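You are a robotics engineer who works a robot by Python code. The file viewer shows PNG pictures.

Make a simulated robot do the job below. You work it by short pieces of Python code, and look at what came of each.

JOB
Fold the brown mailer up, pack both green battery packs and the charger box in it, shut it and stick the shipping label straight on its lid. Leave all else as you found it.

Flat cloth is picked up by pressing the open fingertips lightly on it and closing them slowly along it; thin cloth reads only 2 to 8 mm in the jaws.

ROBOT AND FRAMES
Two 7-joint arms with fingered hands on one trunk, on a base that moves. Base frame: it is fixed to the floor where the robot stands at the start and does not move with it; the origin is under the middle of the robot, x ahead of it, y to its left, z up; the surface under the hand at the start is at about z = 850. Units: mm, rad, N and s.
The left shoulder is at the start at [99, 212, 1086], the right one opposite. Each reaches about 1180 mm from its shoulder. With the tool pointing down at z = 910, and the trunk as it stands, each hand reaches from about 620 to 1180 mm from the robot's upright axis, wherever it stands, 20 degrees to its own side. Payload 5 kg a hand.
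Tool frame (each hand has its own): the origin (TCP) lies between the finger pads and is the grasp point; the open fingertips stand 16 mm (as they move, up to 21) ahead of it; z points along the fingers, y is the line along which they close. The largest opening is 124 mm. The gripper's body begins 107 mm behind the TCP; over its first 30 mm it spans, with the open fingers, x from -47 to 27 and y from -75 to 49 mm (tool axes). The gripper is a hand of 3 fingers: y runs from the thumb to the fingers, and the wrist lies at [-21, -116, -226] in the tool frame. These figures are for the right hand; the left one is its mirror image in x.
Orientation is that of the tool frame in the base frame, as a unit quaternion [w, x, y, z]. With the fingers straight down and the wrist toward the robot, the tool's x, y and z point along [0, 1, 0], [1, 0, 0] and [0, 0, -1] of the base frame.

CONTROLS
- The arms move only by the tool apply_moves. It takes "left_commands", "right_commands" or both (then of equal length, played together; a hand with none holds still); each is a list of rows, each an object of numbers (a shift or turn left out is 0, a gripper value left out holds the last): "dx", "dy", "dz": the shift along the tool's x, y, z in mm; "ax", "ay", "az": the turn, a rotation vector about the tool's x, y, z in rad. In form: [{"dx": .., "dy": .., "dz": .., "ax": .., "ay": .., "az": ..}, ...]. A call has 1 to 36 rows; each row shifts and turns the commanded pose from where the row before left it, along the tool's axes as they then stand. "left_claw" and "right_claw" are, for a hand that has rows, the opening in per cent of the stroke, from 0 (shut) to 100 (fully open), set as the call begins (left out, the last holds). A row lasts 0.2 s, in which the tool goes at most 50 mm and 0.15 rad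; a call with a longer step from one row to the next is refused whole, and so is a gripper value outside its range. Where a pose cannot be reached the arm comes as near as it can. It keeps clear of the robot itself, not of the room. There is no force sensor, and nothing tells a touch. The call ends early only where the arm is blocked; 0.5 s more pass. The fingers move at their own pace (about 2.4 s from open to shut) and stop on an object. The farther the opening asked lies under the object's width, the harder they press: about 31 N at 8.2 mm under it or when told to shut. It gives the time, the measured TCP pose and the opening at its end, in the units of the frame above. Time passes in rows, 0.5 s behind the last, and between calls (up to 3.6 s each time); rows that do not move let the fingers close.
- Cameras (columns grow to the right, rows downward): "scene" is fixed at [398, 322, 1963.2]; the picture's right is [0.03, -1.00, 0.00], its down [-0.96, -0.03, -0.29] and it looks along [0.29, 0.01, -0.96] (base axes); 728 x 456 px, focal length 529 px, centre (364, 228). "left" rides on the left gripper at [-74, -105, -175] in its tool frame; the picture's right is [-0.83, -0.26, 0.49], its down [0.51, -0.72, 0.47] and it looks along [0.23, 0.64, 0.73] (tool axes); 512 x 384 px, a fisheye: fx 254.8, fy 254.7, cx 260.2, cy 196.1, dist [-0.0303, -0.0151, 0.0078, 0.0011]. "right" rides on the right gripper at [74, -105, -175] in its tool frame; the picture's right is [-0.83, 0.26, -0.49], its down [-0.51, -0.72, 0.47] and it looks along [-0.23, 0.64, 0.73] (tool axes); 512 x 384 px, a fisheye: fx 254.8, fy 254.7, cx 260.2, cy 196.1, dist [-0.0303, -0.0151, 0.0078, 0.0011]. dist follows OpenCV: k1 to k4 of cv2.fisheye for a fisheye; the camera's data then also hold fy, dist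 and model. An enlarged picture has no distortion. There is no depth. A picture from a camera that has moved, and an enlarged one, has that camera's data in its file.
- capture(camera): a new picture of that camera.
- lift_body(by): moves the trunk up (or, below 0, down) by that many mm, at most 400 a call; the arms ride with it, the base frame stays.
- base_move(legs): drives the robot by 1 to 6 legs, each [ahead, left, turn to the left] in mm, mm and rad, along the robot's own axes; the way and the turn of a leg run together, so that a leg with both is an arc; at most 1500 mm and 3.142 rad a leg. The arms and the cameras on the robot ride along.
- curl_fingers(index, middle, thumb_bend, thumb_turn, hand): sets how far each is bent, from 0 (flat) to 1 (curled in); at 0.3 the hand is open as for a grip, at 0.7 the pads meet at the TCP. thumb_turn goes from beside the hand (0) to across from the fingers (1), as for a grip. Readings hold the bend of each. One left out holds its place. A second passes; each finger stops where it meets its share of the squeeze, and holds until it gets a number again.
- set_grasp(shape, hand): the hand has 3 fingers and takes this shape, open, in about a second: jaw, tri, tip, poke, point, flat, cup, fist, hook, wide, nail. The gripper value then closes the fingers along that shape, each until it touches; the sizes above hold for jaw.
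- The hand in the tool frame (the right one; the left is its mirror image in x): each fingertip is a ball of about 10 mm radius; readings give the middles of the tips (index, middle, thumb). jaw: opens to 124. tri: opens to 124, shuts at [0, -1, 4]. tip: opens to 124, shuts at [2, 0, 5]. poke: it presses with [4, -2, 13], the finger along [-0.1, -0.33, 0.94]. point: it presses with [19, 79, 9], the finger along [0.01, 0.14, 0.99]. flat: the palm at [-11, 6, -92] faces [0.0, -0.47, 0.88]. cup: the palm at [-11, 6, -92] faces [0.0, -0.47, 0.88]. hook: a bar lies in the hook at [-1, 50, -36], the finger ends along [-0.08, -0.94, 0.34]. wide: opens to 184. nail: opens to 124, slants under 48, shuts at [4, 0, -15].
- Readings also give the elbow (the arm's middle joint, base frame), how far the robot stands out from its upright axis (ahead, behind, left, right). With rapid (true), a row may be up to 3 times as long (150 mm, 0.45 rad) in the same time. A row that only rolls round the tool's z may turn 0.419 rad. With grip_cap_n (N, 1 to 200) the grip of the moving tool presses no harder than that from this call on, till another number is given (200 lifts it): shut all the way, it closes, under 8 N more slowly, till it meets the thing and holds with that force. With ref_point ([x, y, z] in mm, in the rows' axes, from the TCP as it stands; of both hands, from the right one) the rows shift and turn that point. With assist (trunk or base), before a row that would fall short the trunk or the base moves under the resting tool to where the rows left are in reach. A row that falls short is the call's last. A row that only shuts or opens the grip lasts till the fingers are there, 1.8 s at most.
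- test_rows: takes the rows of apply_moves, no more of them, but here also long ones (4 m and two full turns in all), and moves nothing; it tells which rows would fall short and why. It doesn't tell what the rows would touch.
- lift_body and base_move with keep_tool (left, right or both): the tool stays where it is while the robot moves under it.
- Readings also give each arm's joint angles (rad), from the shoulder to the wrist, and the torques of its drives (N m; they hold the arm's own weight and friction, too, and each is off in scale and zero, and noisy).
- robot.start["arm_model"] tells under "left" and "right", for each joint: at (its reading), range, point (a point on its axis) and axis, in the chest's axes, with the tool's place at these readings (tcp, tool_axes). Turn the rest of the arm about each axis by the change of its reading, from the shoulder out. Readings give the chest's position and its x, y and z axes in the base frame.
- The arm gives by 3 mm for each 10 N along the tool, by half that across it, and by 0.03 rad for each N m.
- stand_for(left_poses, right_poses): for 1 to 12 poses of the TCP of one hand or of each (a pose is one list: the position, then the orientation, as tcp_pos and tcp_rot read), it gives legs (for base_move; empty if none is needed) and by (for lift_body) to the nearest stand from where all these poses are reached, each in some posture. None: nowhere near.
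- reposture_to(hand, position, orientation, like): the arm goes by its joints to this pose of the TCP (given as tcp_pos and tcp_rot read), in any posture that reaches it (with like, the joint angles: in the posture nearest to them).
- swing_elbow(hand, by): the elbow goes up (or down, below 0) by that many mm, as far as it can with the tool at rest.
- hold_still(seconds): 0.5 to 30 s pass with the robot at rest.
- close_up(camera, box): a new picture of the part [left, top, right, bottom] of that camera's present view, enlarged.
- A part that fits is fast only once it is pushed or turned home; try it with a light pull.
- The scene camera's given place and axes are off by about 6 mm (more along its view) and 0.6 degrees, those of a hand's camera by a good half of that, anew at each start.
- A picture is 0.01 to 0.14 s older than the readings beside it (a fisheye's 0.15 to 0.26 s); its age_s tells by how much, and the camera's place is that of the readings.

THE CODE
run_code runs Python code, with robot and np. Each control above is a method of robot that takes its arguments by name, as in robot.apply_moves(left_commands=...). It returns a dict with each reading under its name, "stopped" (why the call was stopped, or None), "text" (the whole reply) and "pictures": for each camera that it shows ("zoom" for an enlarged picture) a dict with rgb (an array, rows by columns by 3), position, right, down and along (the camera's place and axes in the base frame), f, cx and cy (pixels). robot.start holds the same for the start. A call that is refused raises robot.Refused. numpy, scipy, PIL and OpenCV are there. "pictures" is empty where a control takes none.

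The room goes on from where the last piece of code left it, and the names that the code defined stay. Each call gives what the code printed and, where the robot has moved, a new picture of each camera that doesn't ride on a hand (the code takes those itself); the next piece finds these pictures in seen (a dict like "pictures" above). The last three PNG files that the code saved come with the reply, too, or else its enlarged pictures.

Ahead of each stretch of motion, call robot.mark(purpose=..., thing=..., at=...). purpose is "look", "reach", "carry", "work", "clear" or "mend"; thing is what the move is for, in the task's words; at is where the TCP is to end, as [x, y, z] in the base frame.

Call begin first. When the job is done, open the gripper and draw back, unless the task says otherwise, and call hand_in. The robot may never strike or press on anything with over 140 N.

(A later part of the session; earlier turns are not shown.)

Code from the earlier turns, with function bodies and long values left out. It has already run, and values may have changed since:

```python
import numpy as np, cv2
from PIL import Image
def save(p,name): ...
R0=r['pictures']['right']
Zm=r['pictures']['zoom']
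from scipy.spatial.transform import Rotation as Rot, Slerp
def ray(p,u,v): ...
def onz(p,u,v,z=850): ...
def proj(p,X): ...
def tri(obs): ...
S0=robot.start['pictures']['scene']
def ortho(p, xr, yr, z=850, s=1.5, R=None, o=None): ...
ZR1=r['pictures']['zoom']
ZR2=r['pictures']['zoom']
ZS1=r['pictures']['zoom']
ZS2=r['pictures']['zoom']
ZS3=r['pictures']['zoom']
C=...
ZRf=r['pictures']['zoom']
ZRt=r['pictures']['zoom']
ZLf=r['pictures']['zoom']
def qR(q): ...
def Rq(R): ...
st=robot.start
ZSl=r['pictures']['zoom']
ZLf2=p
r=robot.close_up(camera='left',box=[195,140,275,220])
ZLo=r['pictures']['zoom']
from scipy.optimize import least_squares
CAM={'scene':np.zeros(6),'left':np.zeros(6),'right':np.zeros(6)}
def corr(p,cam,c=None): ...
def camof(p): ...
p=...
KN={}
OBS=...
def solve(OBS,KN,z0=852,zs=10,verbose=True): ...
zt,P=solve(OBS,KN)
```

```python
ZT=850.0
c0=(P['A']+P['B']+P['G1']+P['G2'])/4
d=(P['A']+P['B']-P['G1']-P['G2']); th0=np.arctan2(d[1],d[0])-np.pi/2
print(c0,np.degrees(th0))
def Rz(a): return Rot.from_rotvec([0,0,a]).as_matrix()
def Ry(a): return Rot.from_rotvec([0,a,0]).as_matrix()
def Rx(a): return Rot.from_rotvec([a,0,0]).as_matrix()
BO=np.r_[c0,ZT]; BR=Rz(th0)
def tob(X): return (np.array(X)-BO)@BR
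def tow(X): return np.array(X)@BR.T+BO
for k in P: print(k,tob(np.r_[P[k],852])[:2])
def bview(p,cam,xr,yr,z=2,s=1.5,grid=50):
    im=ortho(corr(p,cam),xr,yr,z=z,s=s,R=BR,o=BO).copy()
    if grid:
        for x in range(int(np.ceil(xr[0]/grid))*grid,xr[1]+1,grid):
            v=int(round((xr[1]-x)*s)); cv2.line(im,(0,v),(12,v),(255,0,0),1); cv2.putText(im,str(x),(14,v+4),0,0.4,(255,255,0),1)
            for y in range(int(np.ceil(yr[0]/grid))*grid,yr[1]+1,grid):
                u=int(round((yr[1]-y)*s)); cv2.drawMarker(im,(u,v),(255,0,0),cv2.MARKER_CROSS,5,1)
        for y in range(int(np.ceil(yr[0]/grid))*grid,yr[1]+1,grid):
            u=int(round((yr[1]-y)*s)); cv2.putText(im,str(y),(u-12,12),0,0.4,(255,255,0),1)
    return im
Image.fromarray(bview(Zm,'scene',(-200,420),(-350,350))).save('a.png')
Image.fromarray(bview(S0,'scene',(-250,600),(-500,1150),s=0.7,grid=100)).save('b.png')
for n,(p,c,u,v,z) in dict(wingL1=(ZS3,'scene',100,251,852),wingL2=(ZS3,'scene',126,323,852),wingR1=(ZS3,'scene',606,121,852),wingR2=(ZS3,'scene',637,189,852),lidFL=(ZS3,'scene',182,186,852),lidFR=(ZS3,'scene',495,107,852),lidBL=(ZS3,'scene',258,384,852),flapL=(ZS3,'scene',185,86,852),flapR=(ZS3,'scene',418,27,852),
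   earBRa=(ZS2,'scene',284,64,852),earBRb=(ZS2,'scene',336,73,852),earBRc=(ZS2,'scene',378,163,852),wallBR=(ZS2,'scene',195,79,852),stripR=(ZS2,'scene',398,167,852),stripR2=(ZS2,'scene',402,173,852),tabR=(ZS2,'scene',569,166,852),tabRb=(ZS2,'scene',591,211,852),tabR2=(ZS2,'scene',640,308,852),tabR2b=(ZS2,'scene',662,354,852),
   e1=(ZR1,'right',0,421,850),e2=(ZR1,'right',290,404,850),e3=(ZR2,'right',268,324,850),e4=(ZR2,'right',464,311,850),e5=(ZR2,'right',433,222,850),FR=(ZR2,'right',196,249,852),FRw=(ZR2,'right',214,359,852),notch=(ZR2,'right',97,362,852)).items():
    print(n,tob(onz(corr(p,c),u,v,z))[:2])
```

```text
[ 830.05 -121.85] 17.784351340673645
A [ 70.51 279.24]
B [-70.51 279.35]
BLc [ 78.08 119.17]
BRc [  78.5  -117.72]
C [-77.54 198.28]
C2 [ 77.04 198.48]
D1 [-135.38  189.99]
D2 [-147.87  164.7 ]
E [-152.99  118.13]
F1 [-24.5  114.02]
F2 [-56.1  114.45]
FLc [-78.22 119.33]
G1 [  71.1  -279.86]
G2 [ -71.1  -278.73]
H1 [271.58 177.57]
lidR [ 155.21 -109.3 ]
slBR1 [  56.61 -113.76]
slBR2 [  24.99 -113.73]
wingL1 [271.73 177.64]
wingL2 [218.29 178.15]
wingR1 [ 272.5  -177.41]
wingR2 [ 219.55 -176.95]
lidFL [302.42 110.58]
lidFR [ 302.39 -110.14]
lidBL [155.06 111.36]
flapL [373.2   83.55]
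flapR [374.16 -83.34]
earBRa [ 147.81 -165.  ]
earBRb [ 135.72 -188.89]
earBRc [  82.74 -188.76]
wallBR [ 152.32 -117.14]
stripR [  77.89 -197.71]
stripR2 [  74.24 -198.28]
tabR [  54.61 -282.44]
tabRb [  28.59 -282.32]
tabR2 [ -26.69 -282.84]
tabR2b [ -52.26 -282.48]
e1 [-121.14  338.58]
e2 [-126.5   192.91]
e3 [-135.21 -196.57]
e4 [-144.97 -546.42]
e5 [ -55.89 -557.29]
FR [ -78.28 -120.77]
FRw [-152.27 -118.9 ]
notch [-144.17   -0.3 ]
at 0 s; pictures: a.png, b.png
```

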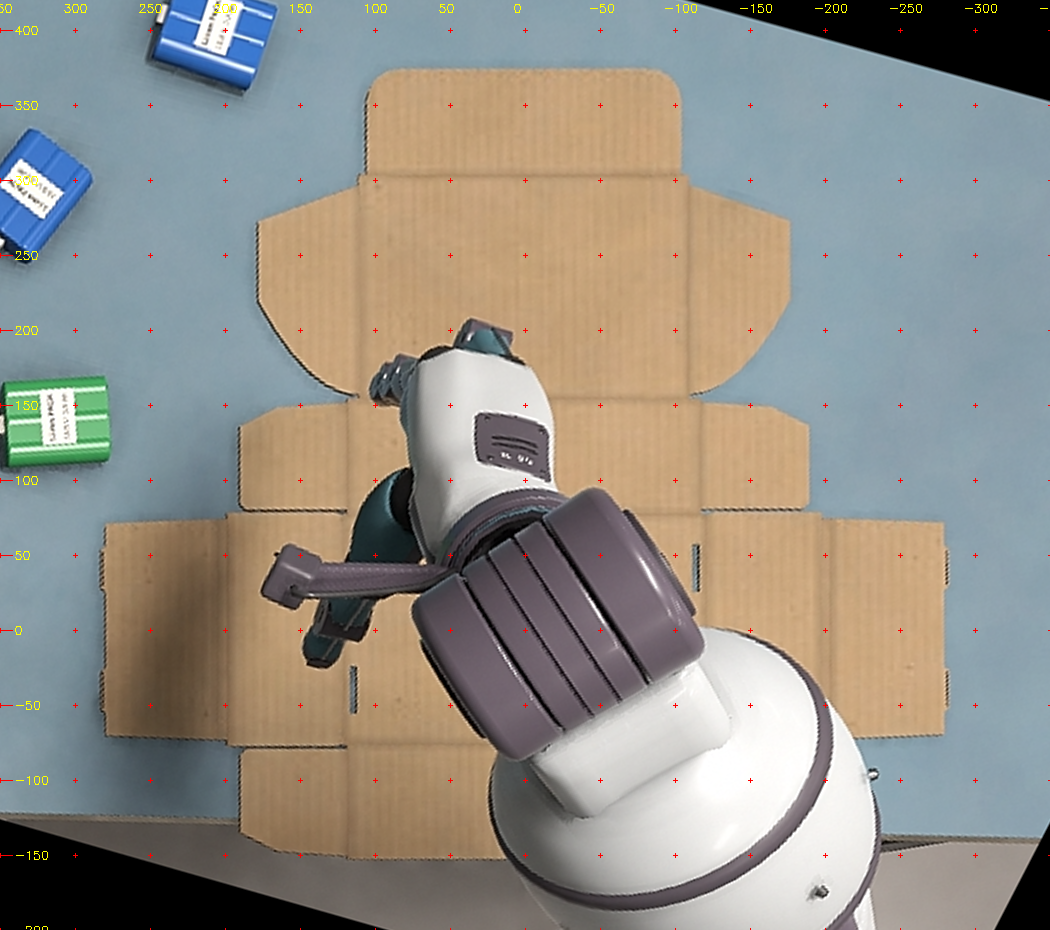

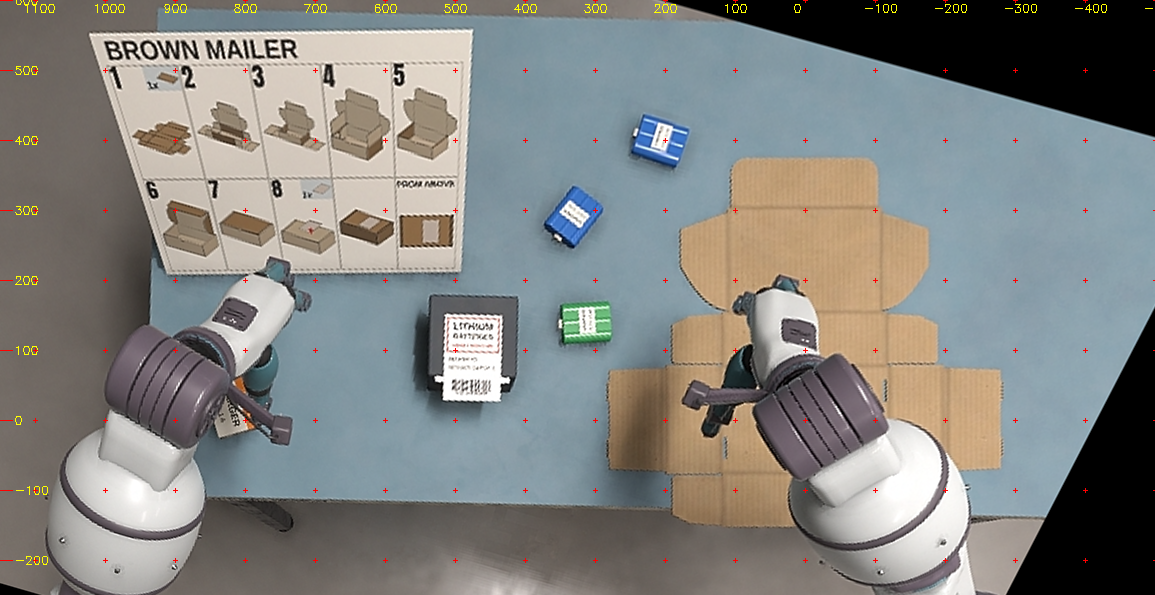

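```python
def totool(h,X,s=None):
    s=st if s is None else s
    return (X-np.array(s[h+'_tcp_pos']))@qR(s[h+'_tcp_rot'])
for n,h,o in [('iPIP','right',[(corr(ZRf,'right'),173,252),(corr(ZLf2,'left'),309,93)]),('iDIP','right',[(corr(ZRf,'right'),99,322),(corr(ZLf2,'left'),246,206.5)]),
  ('iPIP','left',[(corr(ZLo,'left'),281,165),(corr(ZSl,'scene'),406,230)]),('iDIP','left',[(corr(ZLo,'left'),358,240),(corr(ZSl,'scene'),423,228)]),
  ('tIP','right',[(corr(ZRt,'right'),212,212),(corr(ZS1,'scene'),335,145)]),('nail','right',[(corr(ZRt,'right'),186,413),(corr(ZS1,'scene'),352,198)])]:
    X,e=tri(o); print(n,h,totool(h,X),e)
# arm kinematics
AM=robot.start['arm_model']
def fk(h,q,full=False):
    m=AM[h]; R=np.eye(3); t=np.zeros(3); pts=[];axs=[]
    for i in range(7):
        a=np.array(m['axis'][i]); a=a/np.linalg.norm(a); p=np.array(m['point'][i])
        pts.append(R@p+t); axs.append(R@a)
        Ri=Rot.from_rotvec(a*(q[i]-m['at'][i])).as_matrix()
        t=R@(p-Ri@p)+t; R=R@Ri
    T=R@np.array(m['tcp'])+t; RT=R@np.array(m['tool_axes']).T
    return (T,RT,np.array(pts),np.array(axs)) if full else (T,RT)
CP=np.array(st['chest position']); CR=np.array(st['chest axes']).T
for h in ('left','right'):
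    T,RT,pts,axs=fk(h,st[h+'_joint angles'],True); print(CP+CR@T,CP+CR@pts[3],CP+CR@pts[5])
r=robot.close_up(camera='scene',box=[470,110,630,250]); ZSh=r['pictures']['zoom']; save(ZSh,'a.png')
r=robot.close_up(camera='scene',box=[90,180,270,340]); ZSh2=r['pictures']['zoom']; save(ZSh2,'b.png')
```

```text
iPIP right [ 21.52  54.95 -43.35] [0.3531851216435411, 0.3531851216433849]
iDIP right [ 18.92  65.33 -13.87] [0.014815073814584401, 0.01481507381429526]
iPIP left [-23.28  53.51 -44.17] [0.5212592542522345, 0.5212592542522815]
iDIP left [-20.44  64.23 -14.5 ] [0.5998438549687642, 0.599843854968588]
tIP right [  6.09 -58.95  -3.3 ] [0.9259974556767524, 0.9259974556766439]
nail right [ -3.91 -79.48   9.42] [0.7490329479406347, 0.7490329479406233]
[ 634.33  571.62 1052.85] [188.24 674.64 995.07] [ 518.82  592.63 1278.46]
[ 777.65   64.39 1066.  ] [ 566.35 -289.15 1014.85] [ 662.23   43.27 1291.74]
at 0 s; pictures: a.png, b.png
```

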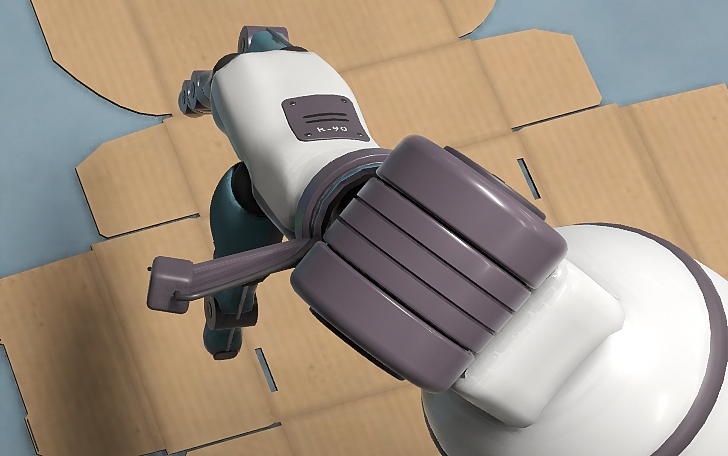

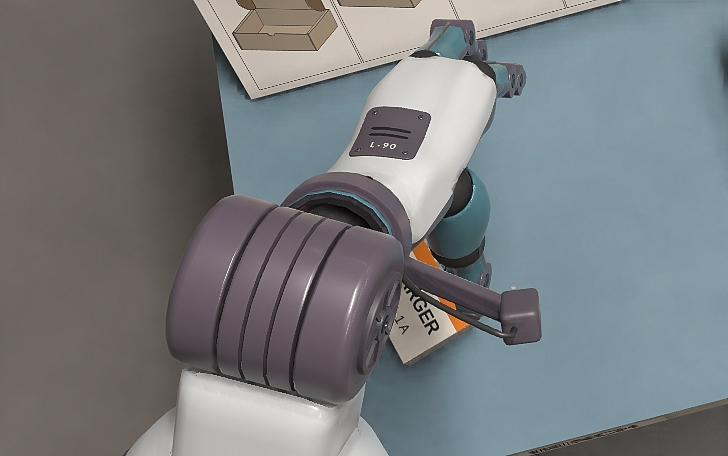

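```python
def frame(y,z):
    z=np.array(z,float); z/=np.linalg.norm(z); y=np.array(y,float); y-=z*(y@z); y/=np.linalg.norm(y)
    return np.array([np.cross(y,z),y,z]).T
def ik(h,T,RT,q0,CP,CR,it=60,wn=0.3):
    rg=np.array(AM[h]['range']); q=np.array(q0,float); mid=rg.mean(1); half=(rg[:,1]-rg[:,0])/2
    Tc=CR.T@(T-CP); Rc=CR.T@RT
    for k in range(it):
        t,R,pts,axs=fk(h,q,True)
        e=np.r_[(Tc-t)/300,Rot.from_matrix(Rc@R.T).as_rotvec()]
        J=np.vstack([np.cross(axs,t-pts).T/300,axs.T])
        Jp=J.T@np.linalg.inv(J@J.T+1e-3*np.eye(6))
        g=-((q-mid)/half)**3*wn*(k<it-10)
        dq=Jp@e+(np.eye(7)-np.linalg.pinv(J)@J)@g
        n=np.abs(dq).max(); dq*=min(1,0.3/max(n,1e-9))
        q=np.clip(q+dq,rg[:,0],rg[:,1])
    t,R,pts,axs=fk(h,q,True)
    err=np.linalg.norm(Tc-t)+300*Rot.from_matrix(Rc@R.T).magnitude()
    return q,err,np.minimum(q-rg[:,0],rg[:,1]-q).min(),CP+CR@pts[3]
d2r=np.radians
def tipPose(tip,R,local): return np.array(tip,float)-R@np.array(local,float),R
Rpu=Rx(d2r(-30))@frame([0,0,-1],[0,1,0])
keys={'R1':('right',)+tipPose((230,-160,15),Rpu,(-4,71,4)),
'R2':('right',)+tipPose((5,-130,140),Ry(d2r(-60))@Rx(d2r(-10))@frame([0,0,-1],[0,1,0]),(-4,71,4)),
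'R3':('right',)+tipPose((-140,-60,-15),Rz(d2r(45))@Ry(d2r(10))@frame([0,0,-1],[1,0,0]),(-4,71,4)),
'R3b':('right',)+tipPose((-140,-60,-15),Ry(d2r(45))@frame([0,0,1],[1,0,0]),(0,-72,2)),
'R5':('right',np.array([0,-150,40.]),frame([1,0,0],[0,0,-1])),
'R6':('right',)+tipPose((-58,-270,-12),Rx(d2r(50))@frame([0,1,0],[0,0,-1]),(0,-72,2)),
'R6b':('right',)+tipPose((-58,-200,-15),Rx(d2r(25))@frame([0,1,0],[1,0,-0.4]),(0,-72,2)),
'R7':('right',np.array([0,-118,35.]),frame([0,1,0],[0,0,-1])),
'R8':('right',np.array([0,-60,150.]),frame([0,1,0],[0,0,-1])),
'L1':('left',np.array([-68,25,15.]),frame([0,-1,0],[0,0,-1])),
'L2':('left',np.array([0,115,15.]),Ry(d2r(-30))@frame([0,-1,0],[0,0,-1]))}
for dist in (600,680,760):
  for lift in (0,120,240):
    cp=np.array([-dist+80,0,248+lift]); out=[]
    for k,(h,T,R) in keys.items():
        q,err,mg,el=ik(h,T,R,[1.1,1.0,0,1.7,0.8,-1.0,0.3],cp,CR)
        out.append(f"{k}:{err:.0f}/{mg:.2f}")
    print(dist,lift,' '.join(out))
```

```text
600 0 R1:0/0.42 R2:61/0.00 R3:189/0.00 R3b:235/0.00 R5:0/0.09 R6:0/0.50 R6b:111/0.00 R7:0/0.43 R8:0/0.48 L1:0/0.26 L2:0/0.13
600 120 R1:0/0.51 R2:15/0.00 R3:191/0.00 R3b:67/0.00 R5:0/0.11 R6:0/0.54 R6b:0/0.08 R7:0/0.45 R8:0/0.43 L1:0/0.30 L2:0/0.19
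600 240 R1:0/0.58 R2:0/0.12 R3:22/0.00 R3b:0/0.16 R5:0/0.22 R6:0/0.50 R6b:0/0.32 R7:0/0.54 R8:0/0.45 L1:0/0.41 L2:0/0.31
680 0 R1:0/0.37 R2:0/0.11 R3:68/0.00 R3b:95/0.00 R5:0/0.28 R6:0/0.53 R6b:0/0.05 R7:0/0.61 R8:0/0.52 L1:0/0.47 L2:0/0.33
680 120 R1:0/0.46 R2:0/0.16 R3:45/0.00 R3b:0/0.04 R5:0/0.30 R6:0/0.50 R6b:0/0.21 R7:0/0.67 R8:0/0.64 L1:0/0.50 L2:0/0.38
680 240 R1:0/0.53 R2:0/0.28 R3:0/0.11 R3b:0/0.26 R5:0/0.40 R6:0/0.46 R6b:0/0.44 R7:0/0.76 R8:0/0.67 L1:0/0.60 L2:0/0.50
760 0 R1:0/0.29 R2:0/0.31 R3:26/0.00 R3b:0/0.05 R5:0/0.48 R6:0/0.48 R6b:0/0.22 R7:0/0.55 R8:0/0.48 L1:0/0.66 L2:0/0.55
760 120 R1:0/0.39 R2:0/0.34 R3:0/0.12 R3b:0/0.18 R5:0/0.51 R6:0/0.45 R6b:0/0.37 R7:0/0.65 R8:0/0.59 L1:0/0.72 L2:0/0.59
760 240 R1:0/0.48 R2:0/0.45 R3:0/0.26 R3b:0/0.38 R5:0/0.60 R6:0/0.41 R6b:0/0.58 R7:0/0.74 R8:0/0.68 L1:0/0.82 L2:0/0.70
at 0 s; pictures: none, as the robot has not moved
```

```python
print(onz(ZR2,480,450,0),onz(ZR2,440,460,100), onz(S0,728,456,0), onz(S0,728,300,0))
S={}
def upd(r,show=True):
    global S
    S=r
    if r.get('stopped'): print('STOPPED',r['stopped'])
    return r
robot.mark(purpose='reach',thing='brown mailer',at=[790,-90,1066])
r=upd(robot.lift_body(by=240,keep_tool='both')); print(r['text'])
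r=upd(robot.base_move(legs=[[-35,-385,float(th0)]])); print(r['text'])
```

```text
[  858.54 -2415.38     0.  ] [  783.83 -1989.82   100.  ] [ 214.01 -932.22    0.  ] [  753.88 -1023.96     0.  ]
time_s: 4.3
left_tcp_pos: [635.8, 570.3, 1051.4]
left_tcp_rot: [0.0, 0.707, 0.707, 0.0]
left_gripper_width: 123.7
left_shape: jaw
left_bend: [0.3, 0.3, 0.3, 0.97]
left_fingertips: [[-9.4, 70.8, 4.4], [16.1, 70.7, 5.4], [0.5, -72.9, 1.8]]
left_joint angles: [0.485, 0.979, 0.208, 1.847, 0.974, -1.435, 0.117]
left_joint torques: [23.42, 35.18, 20.75, 7.89, 0.34, 1.08, 0.43]
left_elbow: [121.0, 612.8, 1079.9]
right_tcp_pos: [776.9, 64.8, 1066.3]
right_tcp_rot: [-0.001, 0.707, 0.707, -0.002]
right_gripper_width: 123.6
right_shape: jaw
right_bend: [0.3, 0.3, 0.3, 0.97]
right_fingertips: [[7.7, 71.2, 3.1], [-15.5, 72.2, 4.9], [-0.1, -71.6, 2.2]]
right_joint angles: [1.449, 0.321, -1.089, 1.669, 0.588, -1.628, 1.054]
right_joint torques: [35.17, -5.07, 17.56, 7.89, -0.74, 0.4, 0.5]
right_elbow: [469.7, -330.8, 1152.5]
trunk travel left (down, up): [-515.0, 48.0]
robot x, y, heading: [2.5, 1.3, -0.0]
stands out: [874.0, 260.0, 697.0, 419.0]
chest position: [24.7, 0.3, 1334.6]
chest axes: [[0.9547, 0.0, -0.2975], [0.0, 1.0, -0.0001], [0.2975, 0.0, 0.9547]]
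time_s: 8.4
left_tcp_pos: [454.4, 355.4, 1052.1]
left_tcp_rot: [0.0, 0.589, 0.808, 0.0]
left_gripper_width: 123.7
left_shape: jaw
left_bend: [0.3, 0.3, 0.3, 0.97]
left_fingertips: [[-9.4, 70.8, 4.4], [16.1, 70.7, 5.4], [0.5, -72.9, 1.8]]
left_joint angles: [0.485, 0.981, 0.209, 1.848, 0.974, -1.436, 0.117]
left_joint torques: [24.06, 35.99, 20.27, 7.93, 0.52, 1.06, 0.47]
left_elbow: [-44.0, 239.9, 1080.1]
right_tcp_pos: [745.1, -84.2, 1066.5]
right_tcp_rot: [0.0, 0.589, 0.808, 0.0]
right_gripper_width: 123.6
right_shape: jaw
right_bend: [0.3, 0.3, 0.3, 0.97]
right_fingertips: [[7.7, 71.2, 3.1], [-15.5, 72.2, 4.9], [-0.1, -71.6, 2.2]]
right_joint angles: [1.449, 0.321, -1.089, 1.669, 0.588, -1.628, 1.054]
right_joint torques: [35.87, -4.8, 17.81, 7.75, -0.85, 0.11, 0.5]
right_elbow: [578.2, -556.3, 1152.6]
trunk travel left (down, up): [-514.0, 50.0]
robot x, y, heading: [26.1, -384.4, 0.309]
stands out: [874.0, 260.0, 698.0, 419.0]
chest position: [44.6, -375.2, 1334.5]
chest axes: [[0.909, 0.2917, -0.2977], [-0.3058, 0.9521, -0.0007], [0.2832, 0.0916, 0.9547]]
at 8 s; pictures: scene
```

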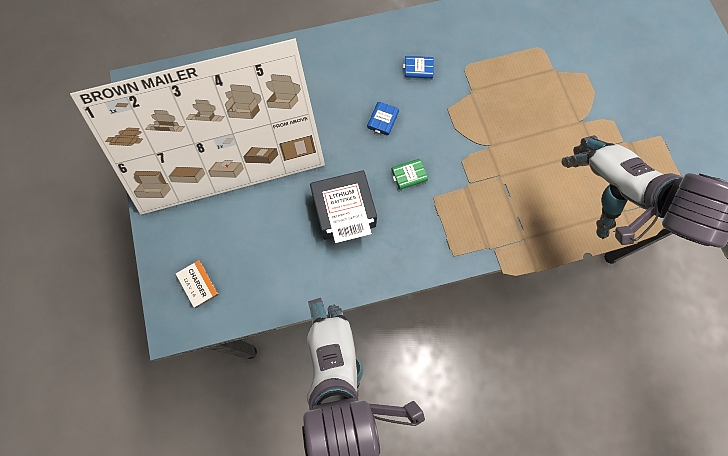

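```python
A0=dict(front=0,back=0,lid=0,flap=0,wL=0,wR=0,eFL=0,eFR=0,eBL=0,eBR=0,oL=0,oR=0,iL=0,iR=0)
def panels(A=None,O=None,R=None,zc=1.5):
    a=dict(A0); a.update(A or {}); a={k:d2r(v) for k,v in a.items()}
    O=BO if O is None else O; R=BR if R is None else R
    out={}
    def hinge(F,p,ax,ang):
        Rm=Rot.from_rotvec(np.array(ax,float)*ang).as_matrix(); p=np.array([p[0],p[1],0.])
        return (F[0]@Rm,F[0]@(p-Rm@p)+F[1])
    def put(n,F,pts): out[n]=np.array([F[0]@np.array([x,y,0.])+F[1] for x,y in pts])
    F0=(R,O+R@np.array([0,0,zc]))
    put('bottom',F0,[(-77,-121),(77,-121),(77,121),(-77,121)])
    Ff=hinge(F0,(-77,0),(0,1,0),a['front']); put('front',Ff,[(-77,-118),(-77,118),(-152.5,118),(-152.5,-118)])
    Fb=hinge(F0,(77,0),(0,-1,0),a['back']); put('back',Fb,[(77,-118),(77,118),(153,118),(153,-118)])
    Fl=hinge(Fb,(154.5,0),(0,-1,0),a['lid']); put('lid',Fl,[(154.5,-110),(154.5,110),(302.4,110),(302.4,-110)])
    put('flap',hinge(Fl,(302.4,0),(0,-1,0),a['flap']),[(302.4,-105),(302.4,105),(354,105),(368,99),(374,84),(374,-84),(368,-99),(354,-105)])
    for s,n in ((1,'L'),(-1,'R')):
        put('w'+n,hinge(Fl,(0,109*s),(s,0,0),a['w'+n]),[(157,109*s),(163,130*s),(178,151*s),(197,166*s),(219,177.5*s),(272,177.5*s),(296,109*s)])
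        put('eF'+n,hinge(Ff,(0,117.5*s),(s,0,0),a['eF'+n]),[(-80,117.5*s),(-80,187*s),(-83,189.5*s),(-135.5,189.5*s),(-148,165*s),(-150,117.5*s)])
        put('eB'+n,hinge(Fb,(0,117.5*s),(s,0,0),a['eB'+n]),[(80,117.5*s),(80,187*s),(83,189.5*s),(135.5,189.5*s),(148,165*s),(150,117.5*s)])
        Fo=hinge(F0,(0,121*s),(s,0,0),a['o'+n]); put('o'+n,Fo,[(-77.5,121*s),(77.5,121*s),(77.5,198*s),(-77.5,198*s)])
        Fs=hinge(Fo,(0,198*s),(s,0,0),a['i'+n]/2); Fi=hinge(Fs,(0,205*s),(s,0,0),a['i'+n]/2)
        put('i'+n,Fi,[(-74,205*s),(74,205*s),(71,279.5*s),(-71,279.5*s)])
    return out
def draw(p,cam,pan=None,pts=None,scale=1,col=(255,0,0)):
    q=corr(p,cam); im=np.ascontiguousarray(p['rgb']).copy()
    if scale!=1: im=cv2.resize(im,None,fx=scale,fy=scale,interpolation=cv2.INTER_CUBIC)
    for n,Pn in (pan or {}).items():
        L=np.concatenate([np.linspace(Pn[i],Pn[(i+1)%len(Pn)],8) for i in range(len(Pn))])
        if ((L-q['position'])@q['along']).min()<-50: continue
        uv=(proj(q,L)+0.0)*scale
        cv2.polylines(im,[np.round(uv*16).astype(np.int32)],True,col,1,cv2.LINE_AA,4)
    for X in (pts if pts is not None else []):
        uv=proj(q,X)*scale; cv2.drawMarker(im,tuple(np.round(uv).astype(int)),(0,255,0),cv2.MARKER_CROSS,9,1)
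    return im
def out(im,n): Image.fromarray(im).save(n)
def cap(c): return robot.capture(camera=c)['pictures'][c]
def zoom(c,box): return robot.close_up(camera=c,box=[int(b) for b in box])['pictures']['zoom']
R1=cap('right'); L1=cap('left')
out(draw(R1,'right',panels(),scale=2),'a.png'); out(draw(L1,'left',panels(),scale=2),'b.png')
Zs=zoom('scene',[420,30,728,290]); out(draw(Zs,'scene',panels(),scale=1.5),'c.png')
```

```text
at 8 s; pictures: a.png, b.png, c.png
```

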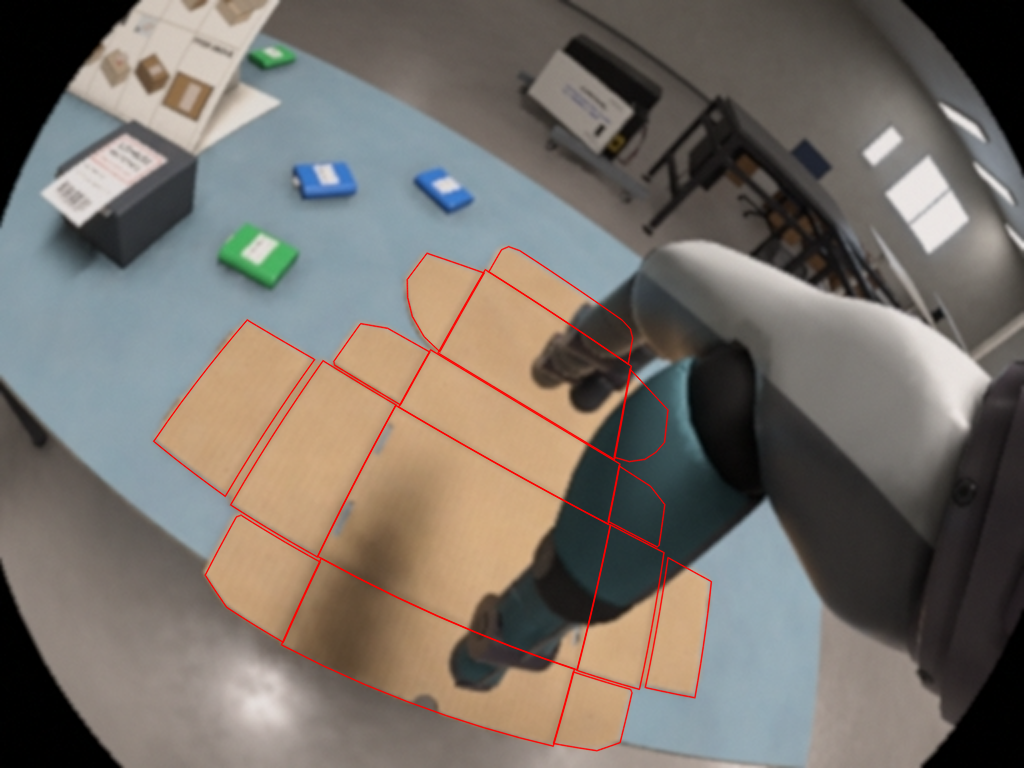

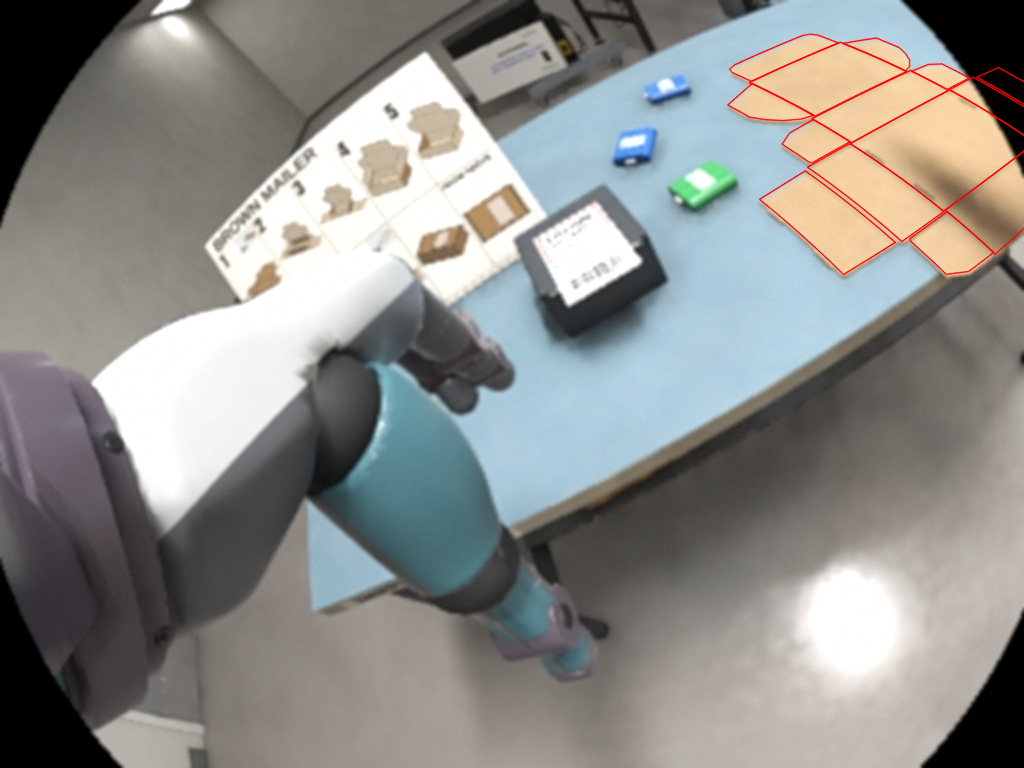

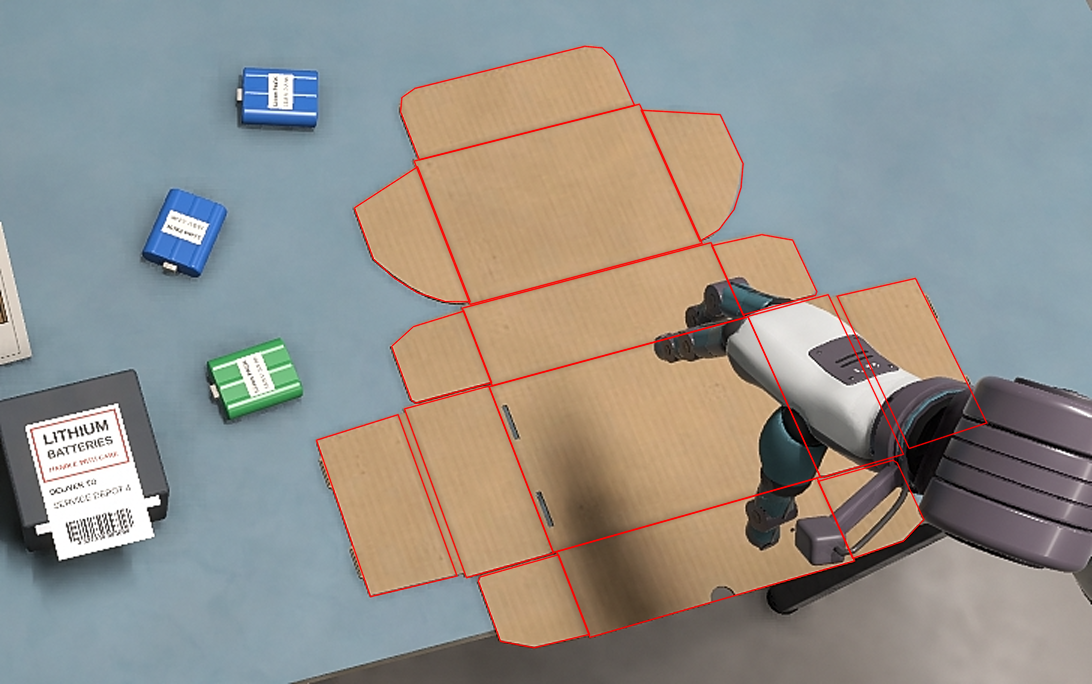

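```python
def meas(h,s=None):
    s=S if s is None else s
    return np.array(s[h+'_tcp_pos'],float),qR(s[h+'_tcp_rot'])
CMD={h:meas(h) for h in ('left','right')}
def W(T,R): return (tow(T),BR@R)
def B(pose): return (tob(pose[0]),BR.T@pose[1])
def finger(base,tip,L,sgn,k2=0.7):
    base=np.array(base,float); tip=np.array(tip,float); d=(tip-base)[1:]; D=np.linalg.norm(d)
    best=None
    for a in np.linspace(0,1.9,96):
        ang=np.array([0,a,a*(1+k2)])*sgn
        v=np.array([np.sin(ang),np.cos(ang)]).T*np.array(L)[:,None]; e=abs(np.linalg.norm(v.sum(0))-D)
        if best is None or e<best[0]: best=(e,v)
    v=best[1]; s=v.sum(0); r=np.arctan2(d[0],d[1])-np.arctan2(s[0],s[1]); c,sn=np.cos(r),np.sin(r)
    v=np.array([v[:,0]*c+v[:,1]*sn,-v[:,0]*sn+v[:,1]*c]).T*D/np.linalg.norm(s)
    pts=np.vstack([[0,0],np.cumsum(v,0)]); f=np.r_[0,np.cumsum(L)]/sum(L)
    return np.c_[base[0]+f*(tip[0]-base[0]),base[1:]+pts]
def jawtips(h,w):
    m=1 if h=='right' else -1
    return np.array([[8.5*m,w/2+9.5,4],[-16*m,w/2+9.5,5],[0,-w/2-10.5,3]])
def handS(h,tips):
    m=np.array([1 if h=='right' else -1,1,1.]); tips=np.array(tips,float)*m; Sx=[]
    def capsule(a,b,ra,rb,n,name):
        for t in np.linspace(0,1,n): Sx.append((np.array(a,float)*(1-t)+np.array(b,float)*t,ra*(1-t)+rb*t,name))
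    for nm,base,tip,L,sg,rr in (('index',(8,37,-87),tips[0],(46,31,19.5),-1,(15,14,12.5,10)),('middle',(-16,52,-98),tips[1],(52,35,22),-1,(15,14,12.5,10)),('thumb',(3,-25,-105),tips[2],(55,38,25),1,(22,17,14,10))):
        p=finger(base,tip,L,sg)
        for i in range(3): capsule(p[i],p[i+1],rr[i],rr[i+1],5,nm)
        Sx[-1]=(Sx[-1][0],10,nm+'_tip')
    capsule((-14,-40,-135),(-14,35,-108),24,22,6,'palm'); capsule((3,-40,-130),(8,25,-100),26,20,6,'palm')
    capsule((-21,-62,-155),(-21,-80,-178),34,36,2,'flange'); capsule((-21,-116,-226),(-21,-116,-226),64,64,1,'wrist')
    capsule((74,-105,-175),(15,-85,-180),17,9,5,'camera')
    return np.array([s[0]*m for s in Sx]),np.array([s[1] for s in Sx]),[s[2] for s in Sx]
def handW(h,pose,hs,elbow=None):
    Pn=hs[0]@pose[1].T+pose[0]; r=hs[1]; n=list(hs[2])
    if elbow is not None:
        w=pose[0]+pose[1]@np.array([-21 if h=='right' else 21,-116,-226.]); d=np.array(elbow)-w; d/=np.linalg.norm(d)
        Pn=np.vstack([Pn,[w+d*s for s in (120,170,230,300,370,440)]]); r=np.r_[r,[68,68,60,60,60,65]]; n+=['forearm']*6
    return Pn,r,n
def drawhand(im,p,cam,hw,scale=1,col=(0,255,0)):
    q=corr(p,cam)
    for X,r in zip(hw[0],hw[1]):
        d=np.linalg.norm(X-q['position'])
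        if d<r*1.5: continue
        uv=proj(q,X)*scale; cv2.circle(im,tuple(np.round(uv).astype(int)),int(r/d*q['f']*scale),col,1,cv2.LINE_AA)
    return im
def polydist(Pts,poly):
    o=poly[0]; n=np.cross(poly[1]-o,poly[-1]-o); n/=np.linalg.norm(n)
    h=(Pts-o)@n; Q=Pts-h[:,None]*n; inside=np.ones(len(Pts),bool); de=np.full(len(Pts),1e9); c=poly.mean(0)
    for i in range(len(poly)):
        a,b=poly[i],poly[(i+1)%len(poly)]; e=b-a; m=np.cross(n,e); m*=np.sign((c-a)@m)
        inside&=((Q-a)@m>=0); t=np.clip((Pts-a)@e/(e@e),0,1); de=np.minimum(de,np.linalg.norm(Pts-a-t[:,None]*e,axis=1))
    return np.where(inside,np.abs(h),de)
TE=(tow([-130.5,0,0]),Rz(th0+d2r(-1.55)))  # table front edge point and axes
def tabledist(Pn):
    L=(Pn-TE[0])@TE[1]; dx=np.maximum(-L[:,0],0); dz=np.maximum(Pn[:,2]-ZT,ZT-40-Pn[:,2])
    return np.where(dx>0,np.hypot(dx,np.maximum(dz,0)),dz)
def clear(hw,pan=None,other=None,lim=8):
    Pn,r,n=hw; o=[]
    def add(name,d):
        for part in sorted(set(n)):
            m=min(dd for dd,nn in zip(d,n) if nn==part)
            if m<lim: o.append(f'{part}-{name}:{m:.0f}')
    add('table',tabledist(Pn)-r)
    for k,poly in (pan or {}).items(): add(k,polydist(Pn,poly)-r-1.5)
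    if other is not None:
        D=np.linalg.norm(Pn[:,None]-other[0][None],axis=2)-r[:,None]-other[1][None]
        i,j=np.unravel_index(D.argmin(),D.shape)
        if D.min()<40: o.append(f'HANDS {n[i]}-{other[2][j]}:{D.min():.0f}')
    return ' '.join(o)
def dense(poses,smooth=0.0,wr=250.):
    # poses: list of (T,R); returns samples 2 mm apart (turns count wr mm/rad), corners rounded over `smooth` mm
    Ts=[poses[0][0]];Rs=[poses[0][1]]
    for a,b in zip(poses[:-1],poses[1:]):
        rv=Rot.from_matrix(a[1].T@b[1]).as_rotvec(); n=max(1,int(np.ceil(max(np.linalg.norm(b[0]-a[0]),wr*np.linalg.norm(rv))/2)))
        for k in range(1,n+1): Ts.append(a[0]+(b[0]-a[0])*k/n); Rs.append(a[1]@Rot.from_rotvec(rv*k/n).as_matrix())
    Ts=np.array(Ts); Rs=np.array(Rs); N=len(Ts); m=int(smooth/2)
    if m>0:
        T2=Ts.copy();R2=Rs.copy()
        for i in range(N):
            k=min(m,i,N-1-i); T2[i]=Ts[i-k:i+k+1].mean(0); U,_,V=np.linalg.svd(Rs[i-k:i+k+1].mean(0)); R2[i]=U@V
        Ts,Rs=T2,R2
    return Ts,Rs
def timed(poses,v=40,w=0.13,smooth=0,n=None,ease=True):
    Ts,Rs=dense(poses,smooth)
    c=np.maximum(np.linalg.norm(np.diff(Ts,axis=0),axis=1)/v,Rot.from_matrix(np.einsum('nji,njk->nik',Rs[:-1],Rs[1:])).magnitude()/w)+1e-9
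    s=np.r_[0,np.cumsum(c)]
    def prof(n):
        u=np.ones(n)
        if ease and n>=4: u[0]=0.5;u[-1]=0.4;u[-2]=0.8
        return u
    if n is None:
        n=max(1,int(np.ceil(s[-1]-1e-6)))
        while prof(n).sum()<s[-1]-1e-6: n+=1
    u=np.cumsum(prof(n)); u=u/u[-1]*s[-1]; sl=Slerp(s,Rot.from_matrix(Rs))
    return [(np.array([np.interp(x,s,Ts[:,i]) for i in range(3)]),sl(min(x,s[-1])).as_matrix()) for x in u]
def torows(p0,seq):
    rows=[]
    for p in seq:
        d=p0[1].T@(p[0]-p0[0]); a=Rot.from_matrix(p0[1].T@p[1]).as_rotvec()
        rows.append(dict(zip(('dx','dy','dz','ax','ay','az'),map(float,np.r_[d,a])))); p0=p
    return rows
def pad(L,R):
    n=max(len(L or []),len(R or []))
    f=lambda s:None if not s else list(s)+[s[-1]]*(n-len(s))
    return f(L),f(R),n
def test(L=None,R=None):
    L,R,n=pad(L,R); kw={}; k=max(1,int(np.ceil(n/36)))
    for h,s in (('left',L),('right',R)):
        if s: kw[h+'_commands']=torows(CMD[h],s[::-1][::k][::-1])
    r=robot.test_rows(**kw); print(r['text'])
def report():
    for h in ('left','right'):
        T,R=meas(h); e=BR.T@(T-CMD[h][0]); a=BR.T@Rot.from_matrix(R@CMD[h][1].T).as_rotvec()
        print(h,'tcp',tob(T).round(1),'err',e.round(1),np.degrees(a).round(1),'w',S[h+'_gripper_width'],'bend',S[h+'_bend'])
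        print('   tips',[list(map(float,tob(T+R@np.array(f)).round(1))) for f in S[h+'_fingertips']],'\n   q',S[h+'_joint angles'],'tq',S[h+'_joint torques'])
def run(L=None,R=None,lc=None,rc=None,quiet=False,**kw0):
    L,R,n=pad(L,R); nc=int(np.ceil(n/36)); step=int(np.ceil(n/nc))
    for i in range(0,n,step):
        kw=dict(kw0)
        for h,s,c in (('left',L,lc),('right',R,rc)):
            if s:
                kw[h+'_commands']=torows(CMD[h],s[i:i+step])
                if c is not None and i==0: kw[h+'_claw']=float(c)
        r=upd(robot.apply_moves(**kw))
        for h,s in (('left',L),('right',R)):
            if s: CMD[h]=s[i:i+step][-1]
        extra=[l for l in r['text'].split('\n') if not l.startswith(('time_s','left_','right_','trunk travel','robot x','stands out','chest '))]
        if extra and not quiet: print(extra)
        if r.get('stopped'): break
    if not quiet: report()
    return r
def chest(): return np.array(S['chest position']),np.array(S['chest axes']).T
def iks(h,seq,q0=None):
    q=np.array(S[h+'_joint angles'] if q0 is None else q0); o=[]
    for T,R in seq:
        q,err,mg,el=ik(h,T,R,q,*chest(),it=14,wn=0.15); o.append((q,err,mg,el))
    return o
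hw=handW('right',meas('right'),handS('right',S['right_fingertips']),S['right_elbow'])
out(drawhand(draw(Zs,'scene',None,scale=1.5),Zs,'scene',hw,1.5),'a.png')
out(drawhand(draw(R1,'right',None,scale=2),R1,'right',hw,2),'b.png')
report()
```

```text
left tcp [-211.9  569.2  202.1] err [0. 0. 0.] [0. 0. 0.] w 123.7 bend [0.3, 0.3, 0.3, 0.97]
   tips [[-141.1, 559.8, 197.7], [-141.2, 585.3, 196.7], [-284.8, 569.6, 200.3]] 
   q [0.485, 0.981, 0.209, 1.848, 0.974, -1.436, 0.117] tq [24.06, 35.99, 20.27, 7.93, 0.52, 1.06, 0.47]
right tcp [-69.4  61.8 216.5] err [0. 0. 0.] [0. 0. 0.] w 123.6 bend [0.3, 0.3, 0.3, 0.97]
   tips [[1.8, 69.5, 213.4], [2.8, 46.3, 211.6], [-141.0, 61.7, 214.3]] 
   q [1.449, 0.321, -1.089, 1.669, 0.588, -1.628, 1.054] tq [35.87, -4.8, 17.81, 7.75, -0.85, 0.11, 0.5]
at 8 s; pictures: a.png, b.png
```

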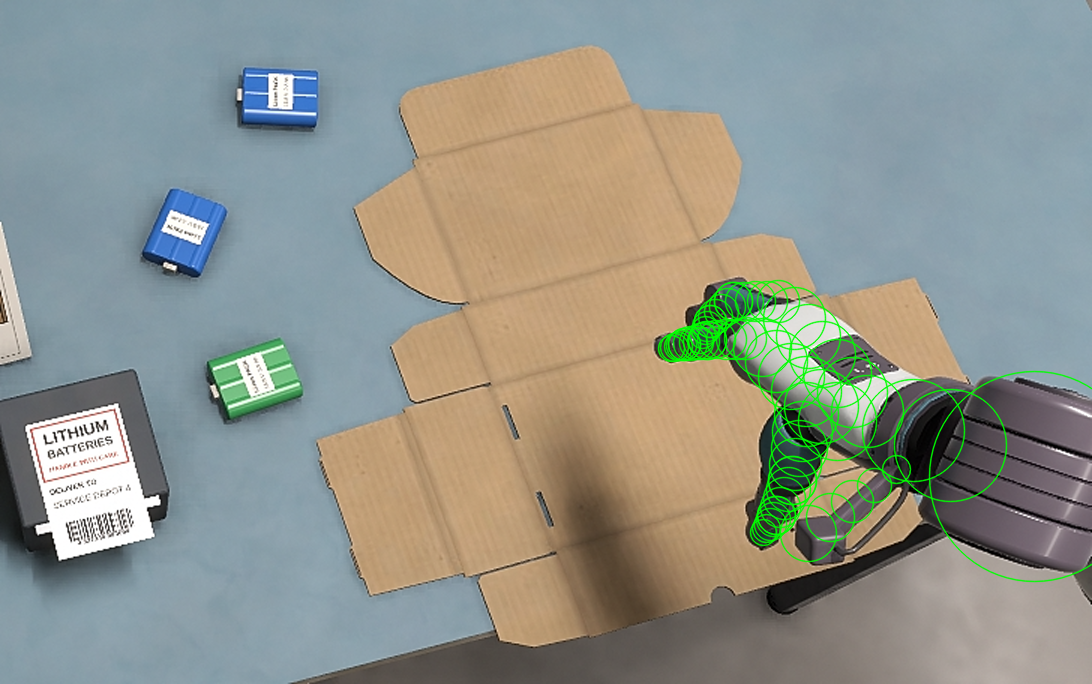

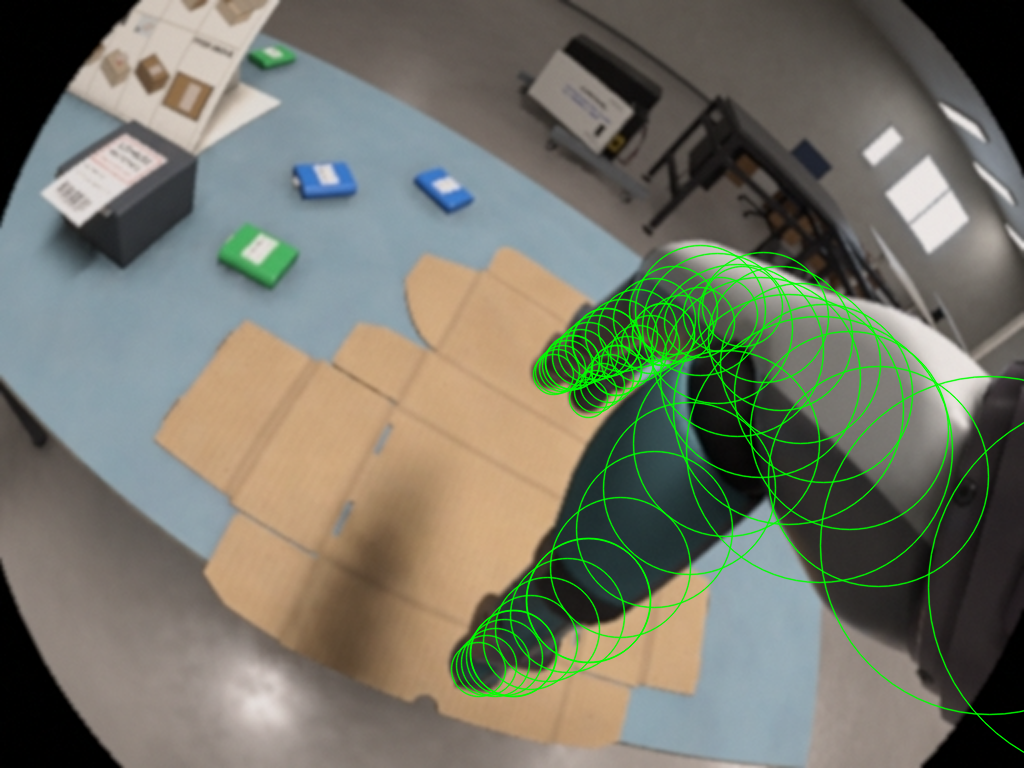

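```python
RLd=frame([0,-1,0],[0,0,-1]); RRd=frame([0,1,0],[0,0,-1])
RL1=Rx(d2r(-1.3))@RLd
print([ (RL1@np.array(f))[2] for f in S['left_fingertips']])
FT=np.array([-4,71.5,4.])
def PU(pitch,roll=0,yaw=0): return Rz(d2r(yaw))@Ry(d2r(-roll))@Rx(d2r(-pitch))@frame([0,0,-1],[0,1,0])
Lp=[CMD['left'],W([-66,60,90],RL1),W([-66,25,60],RL1),W([-66,25,26],RL1)]
Rp=[CMD['right'],W(*tipPose((90,-230,120),PU(45),FT)),W(*tipPose((110,-255,50),PU(27),FT))]
Ls=timed(Lp,v=45,smooth=50); Rs=timed(Rp,v=45,w=0.14,smooth=60)
print(len(Ls),len(Rs))
def check(Ls,Rs,pan=None,tl=None,tr=None,every=2,lim=8):
    Ls,Rs,n=pad(Ls or [CMD['left']],Rs or [CMD['right']])
    il=iks('left',Ls); ir=iks('right',Rs)
    for i in sorted(set(range(0,n,every))|{n-1}):
        f=lambda t,h:(S[h+'_fingertips'] if t is None else (t(i) if callable(t) else t))
        a=handW('left',Ls[i],handS('left',f(tl,'left')),il[i][3]); b=handW('right',Rs[i],handS('right',f(tr,'right')),ir[i][3])
        pn=pan(i) if callable(pan) else pan
        print(i,f'L {il[i][1]:.0f}/{il[i][2]:.2f}',clear(a,pn,b,lim),f'| R {ir[i][1]:.0f}/{ir[i][2]:.2f}',clear(b,pn,None,lim))
check(Ls,Rs,panels()); test(Ls,Rs)
```

```text
[np.float64(-2.792604264066953), np.float64(-3.794615606746929), np.float64(-3.453443314236618)]
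16 16
0 L 0/0.63  | R 0/0.38 
2 L 0/0.66  | R 0/0.37 
4 L 0/0.69  | R 0/0.36 
6 L 0/0.75  | R 0/0.36 
8 L 0/0.73  | R 0/0.37 
10 L 0/0.70  | R 0/0.37 
12 L 0/0.66  | R 0/0.40 
14 L 0/0.71  | R 0/0.34 
15 L 0/0.73  | R 5/0.05 
right hand would fall short: row 16 (row 16: the arm is stretched; short by 4.0 mm and 0.017 rad; the last pose is in reach with the trunk moved by -50.0 mm; with assist the robot looks for a place from which the rows are in reach)
left fingertips at the last pose, as now bent (base frame): [[773.0, -190.0, 874.0], [797.0, -182.0, 873.0], [738.0, -51.0, 873.0]]
right fingertips at the last pose, as now bent (base frame): [[1026.0, -328.0, 900.0], [1002.0, -335.0, 899.0], [998.0, -270.0, 1028.0]]
at 8 s; pictures: scene
```

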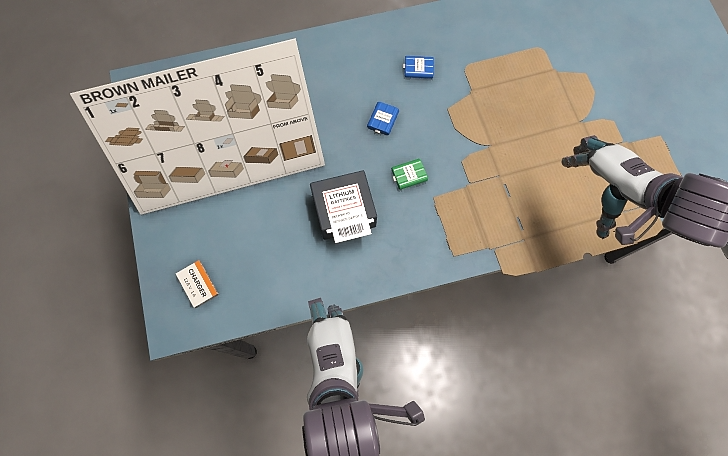

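```python
Rp=[CMD['right'],W(*tipPose((60,-200,130),PU(45,0,-15),FT)),W(*tipPose((85,-215,60),PU(30,0,-12),FT))]
Rs=timed(Rp,v=45,w=0.14,smooth=60)
check(Ls,Rs,panels(),every=3); test(Ls,Rs)
for pose in [tipPose((95,-150,15),PU(27,0,0),FT),tipPose((95,-150,15),PU(27,0,-12),FT),tipPose((80,-125,60),PU(5,0,0),FT)]:
    print(ik('right',*W(*pose),iks('right',Rs)[-1][0],*chest()))
```

```text
0 L 0/0.63  | R 0/0.38 
3 L 0/0.67  | R 0/0.34 
6 L 0/0.75  | R 0/0.33 
9 L 0/0.72  | R 0/0.33 
12 L 0/0.66  | R 0/0.34 
15 L 0/0.73  | R 0/0.51 
16 L 0/0.73  | R 0/0.54 
every row is in reach
left fingertips at the last pose, as now bent (base frame): [[773.0, -190.0, 874.0], [797.0, -182.0, 873.0], [738.0, -51.0, 873.0]]
right fingertips at the last pose, as now bent (base frame): [[990.0, -300.0, 910.0], [965.0, -302.0, 909.0], [974.0, -231.0, 1035.0]]
(array([ 1.48,  0.25, -0.82,  0.54,  1.29, -1.48,  1.69]), np.float64(4.157351163117824e-13), np.float64(0.5011384507599155), array([ 579.14, -525.58, 1173.3 ]))
(array([ 1.42,  0.34, -0.85,  0.75,  1.29, -1.4 ,  2.  ]), np.float64(3.696888085713582e-13), np.float64(0.606799594822478), array([ 571.57, -567.22, 1147.11]))
(array([ 1.41,  0.31, -0.63,  0.57,  1.52, -1.53,  1.6 ]), np.float64(3.5508478573807866e-13), np.float64(0.479358775559219), array([ 571.75, -558.6 , 1147.94]))
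at 8 s; pictures: scene
```

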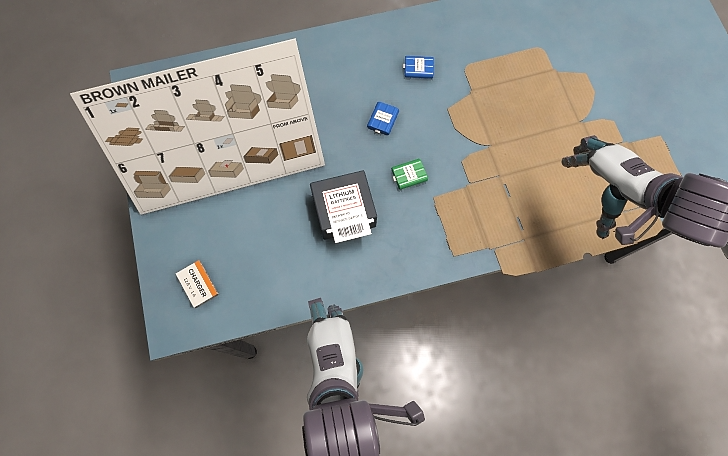

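```python
def mark(p,thing,pose): robot.mark(purpose=p,thing=thing,at=[float(x) for x in pose[0]])
mark('reach','brown mailer',Ls[-1])
run(Ls,Rs)
R2=cap('right'); L2=cap('left')
out(draw(R2,'right',panels(),scale=2),'a.png'); out(draw(L2,'left',panels(),scale=2),'b.png')
```

```text
["left joints allow a turn about the tool's z of: [1.92, -3.316]", "right joints allow a turn about the tool's z of: [0.349, -2.793]"]
left tcp [-64.4  24.7  25.5] err [ 1.6 -0.3 -0.5] [-0.1  0.1 -0.1] w 123.7 bend [0.3, 0.3, 0.3, 0.97]
   tips [[-73.9, -46.2, 22.8], [-48.4, -46.1, 21.8], [-63.8, 97.5, 21.9]] 
   q [1.124, 0.281, -0.637, 1.208, 1.237, -1.47, -1.073] tq [45.47, 3.47, 16.0, 12.77, 1.67, 0.29, 0.48]
right tcp [  96.6 -183.8  124.4] err [1.  0.5 0.5] [-0.   0.  -0.1] w 123.6 bend [0.3, 0.3, 0.3, 0.97]
   tips [[97.3, -217.6, 61.2], [74.8, -211.7, 59.5], [104.5, -146.8, 185.3]] 
   q [1.33, 0.276, -0.37, 0.843, 0.853, -1.67, 1.927] tq [40.01, 4.44, 6.45, 18.24, 0.44, -0.12, 0.42]
at 12 s; pictures: scene, a.png, b.png
```

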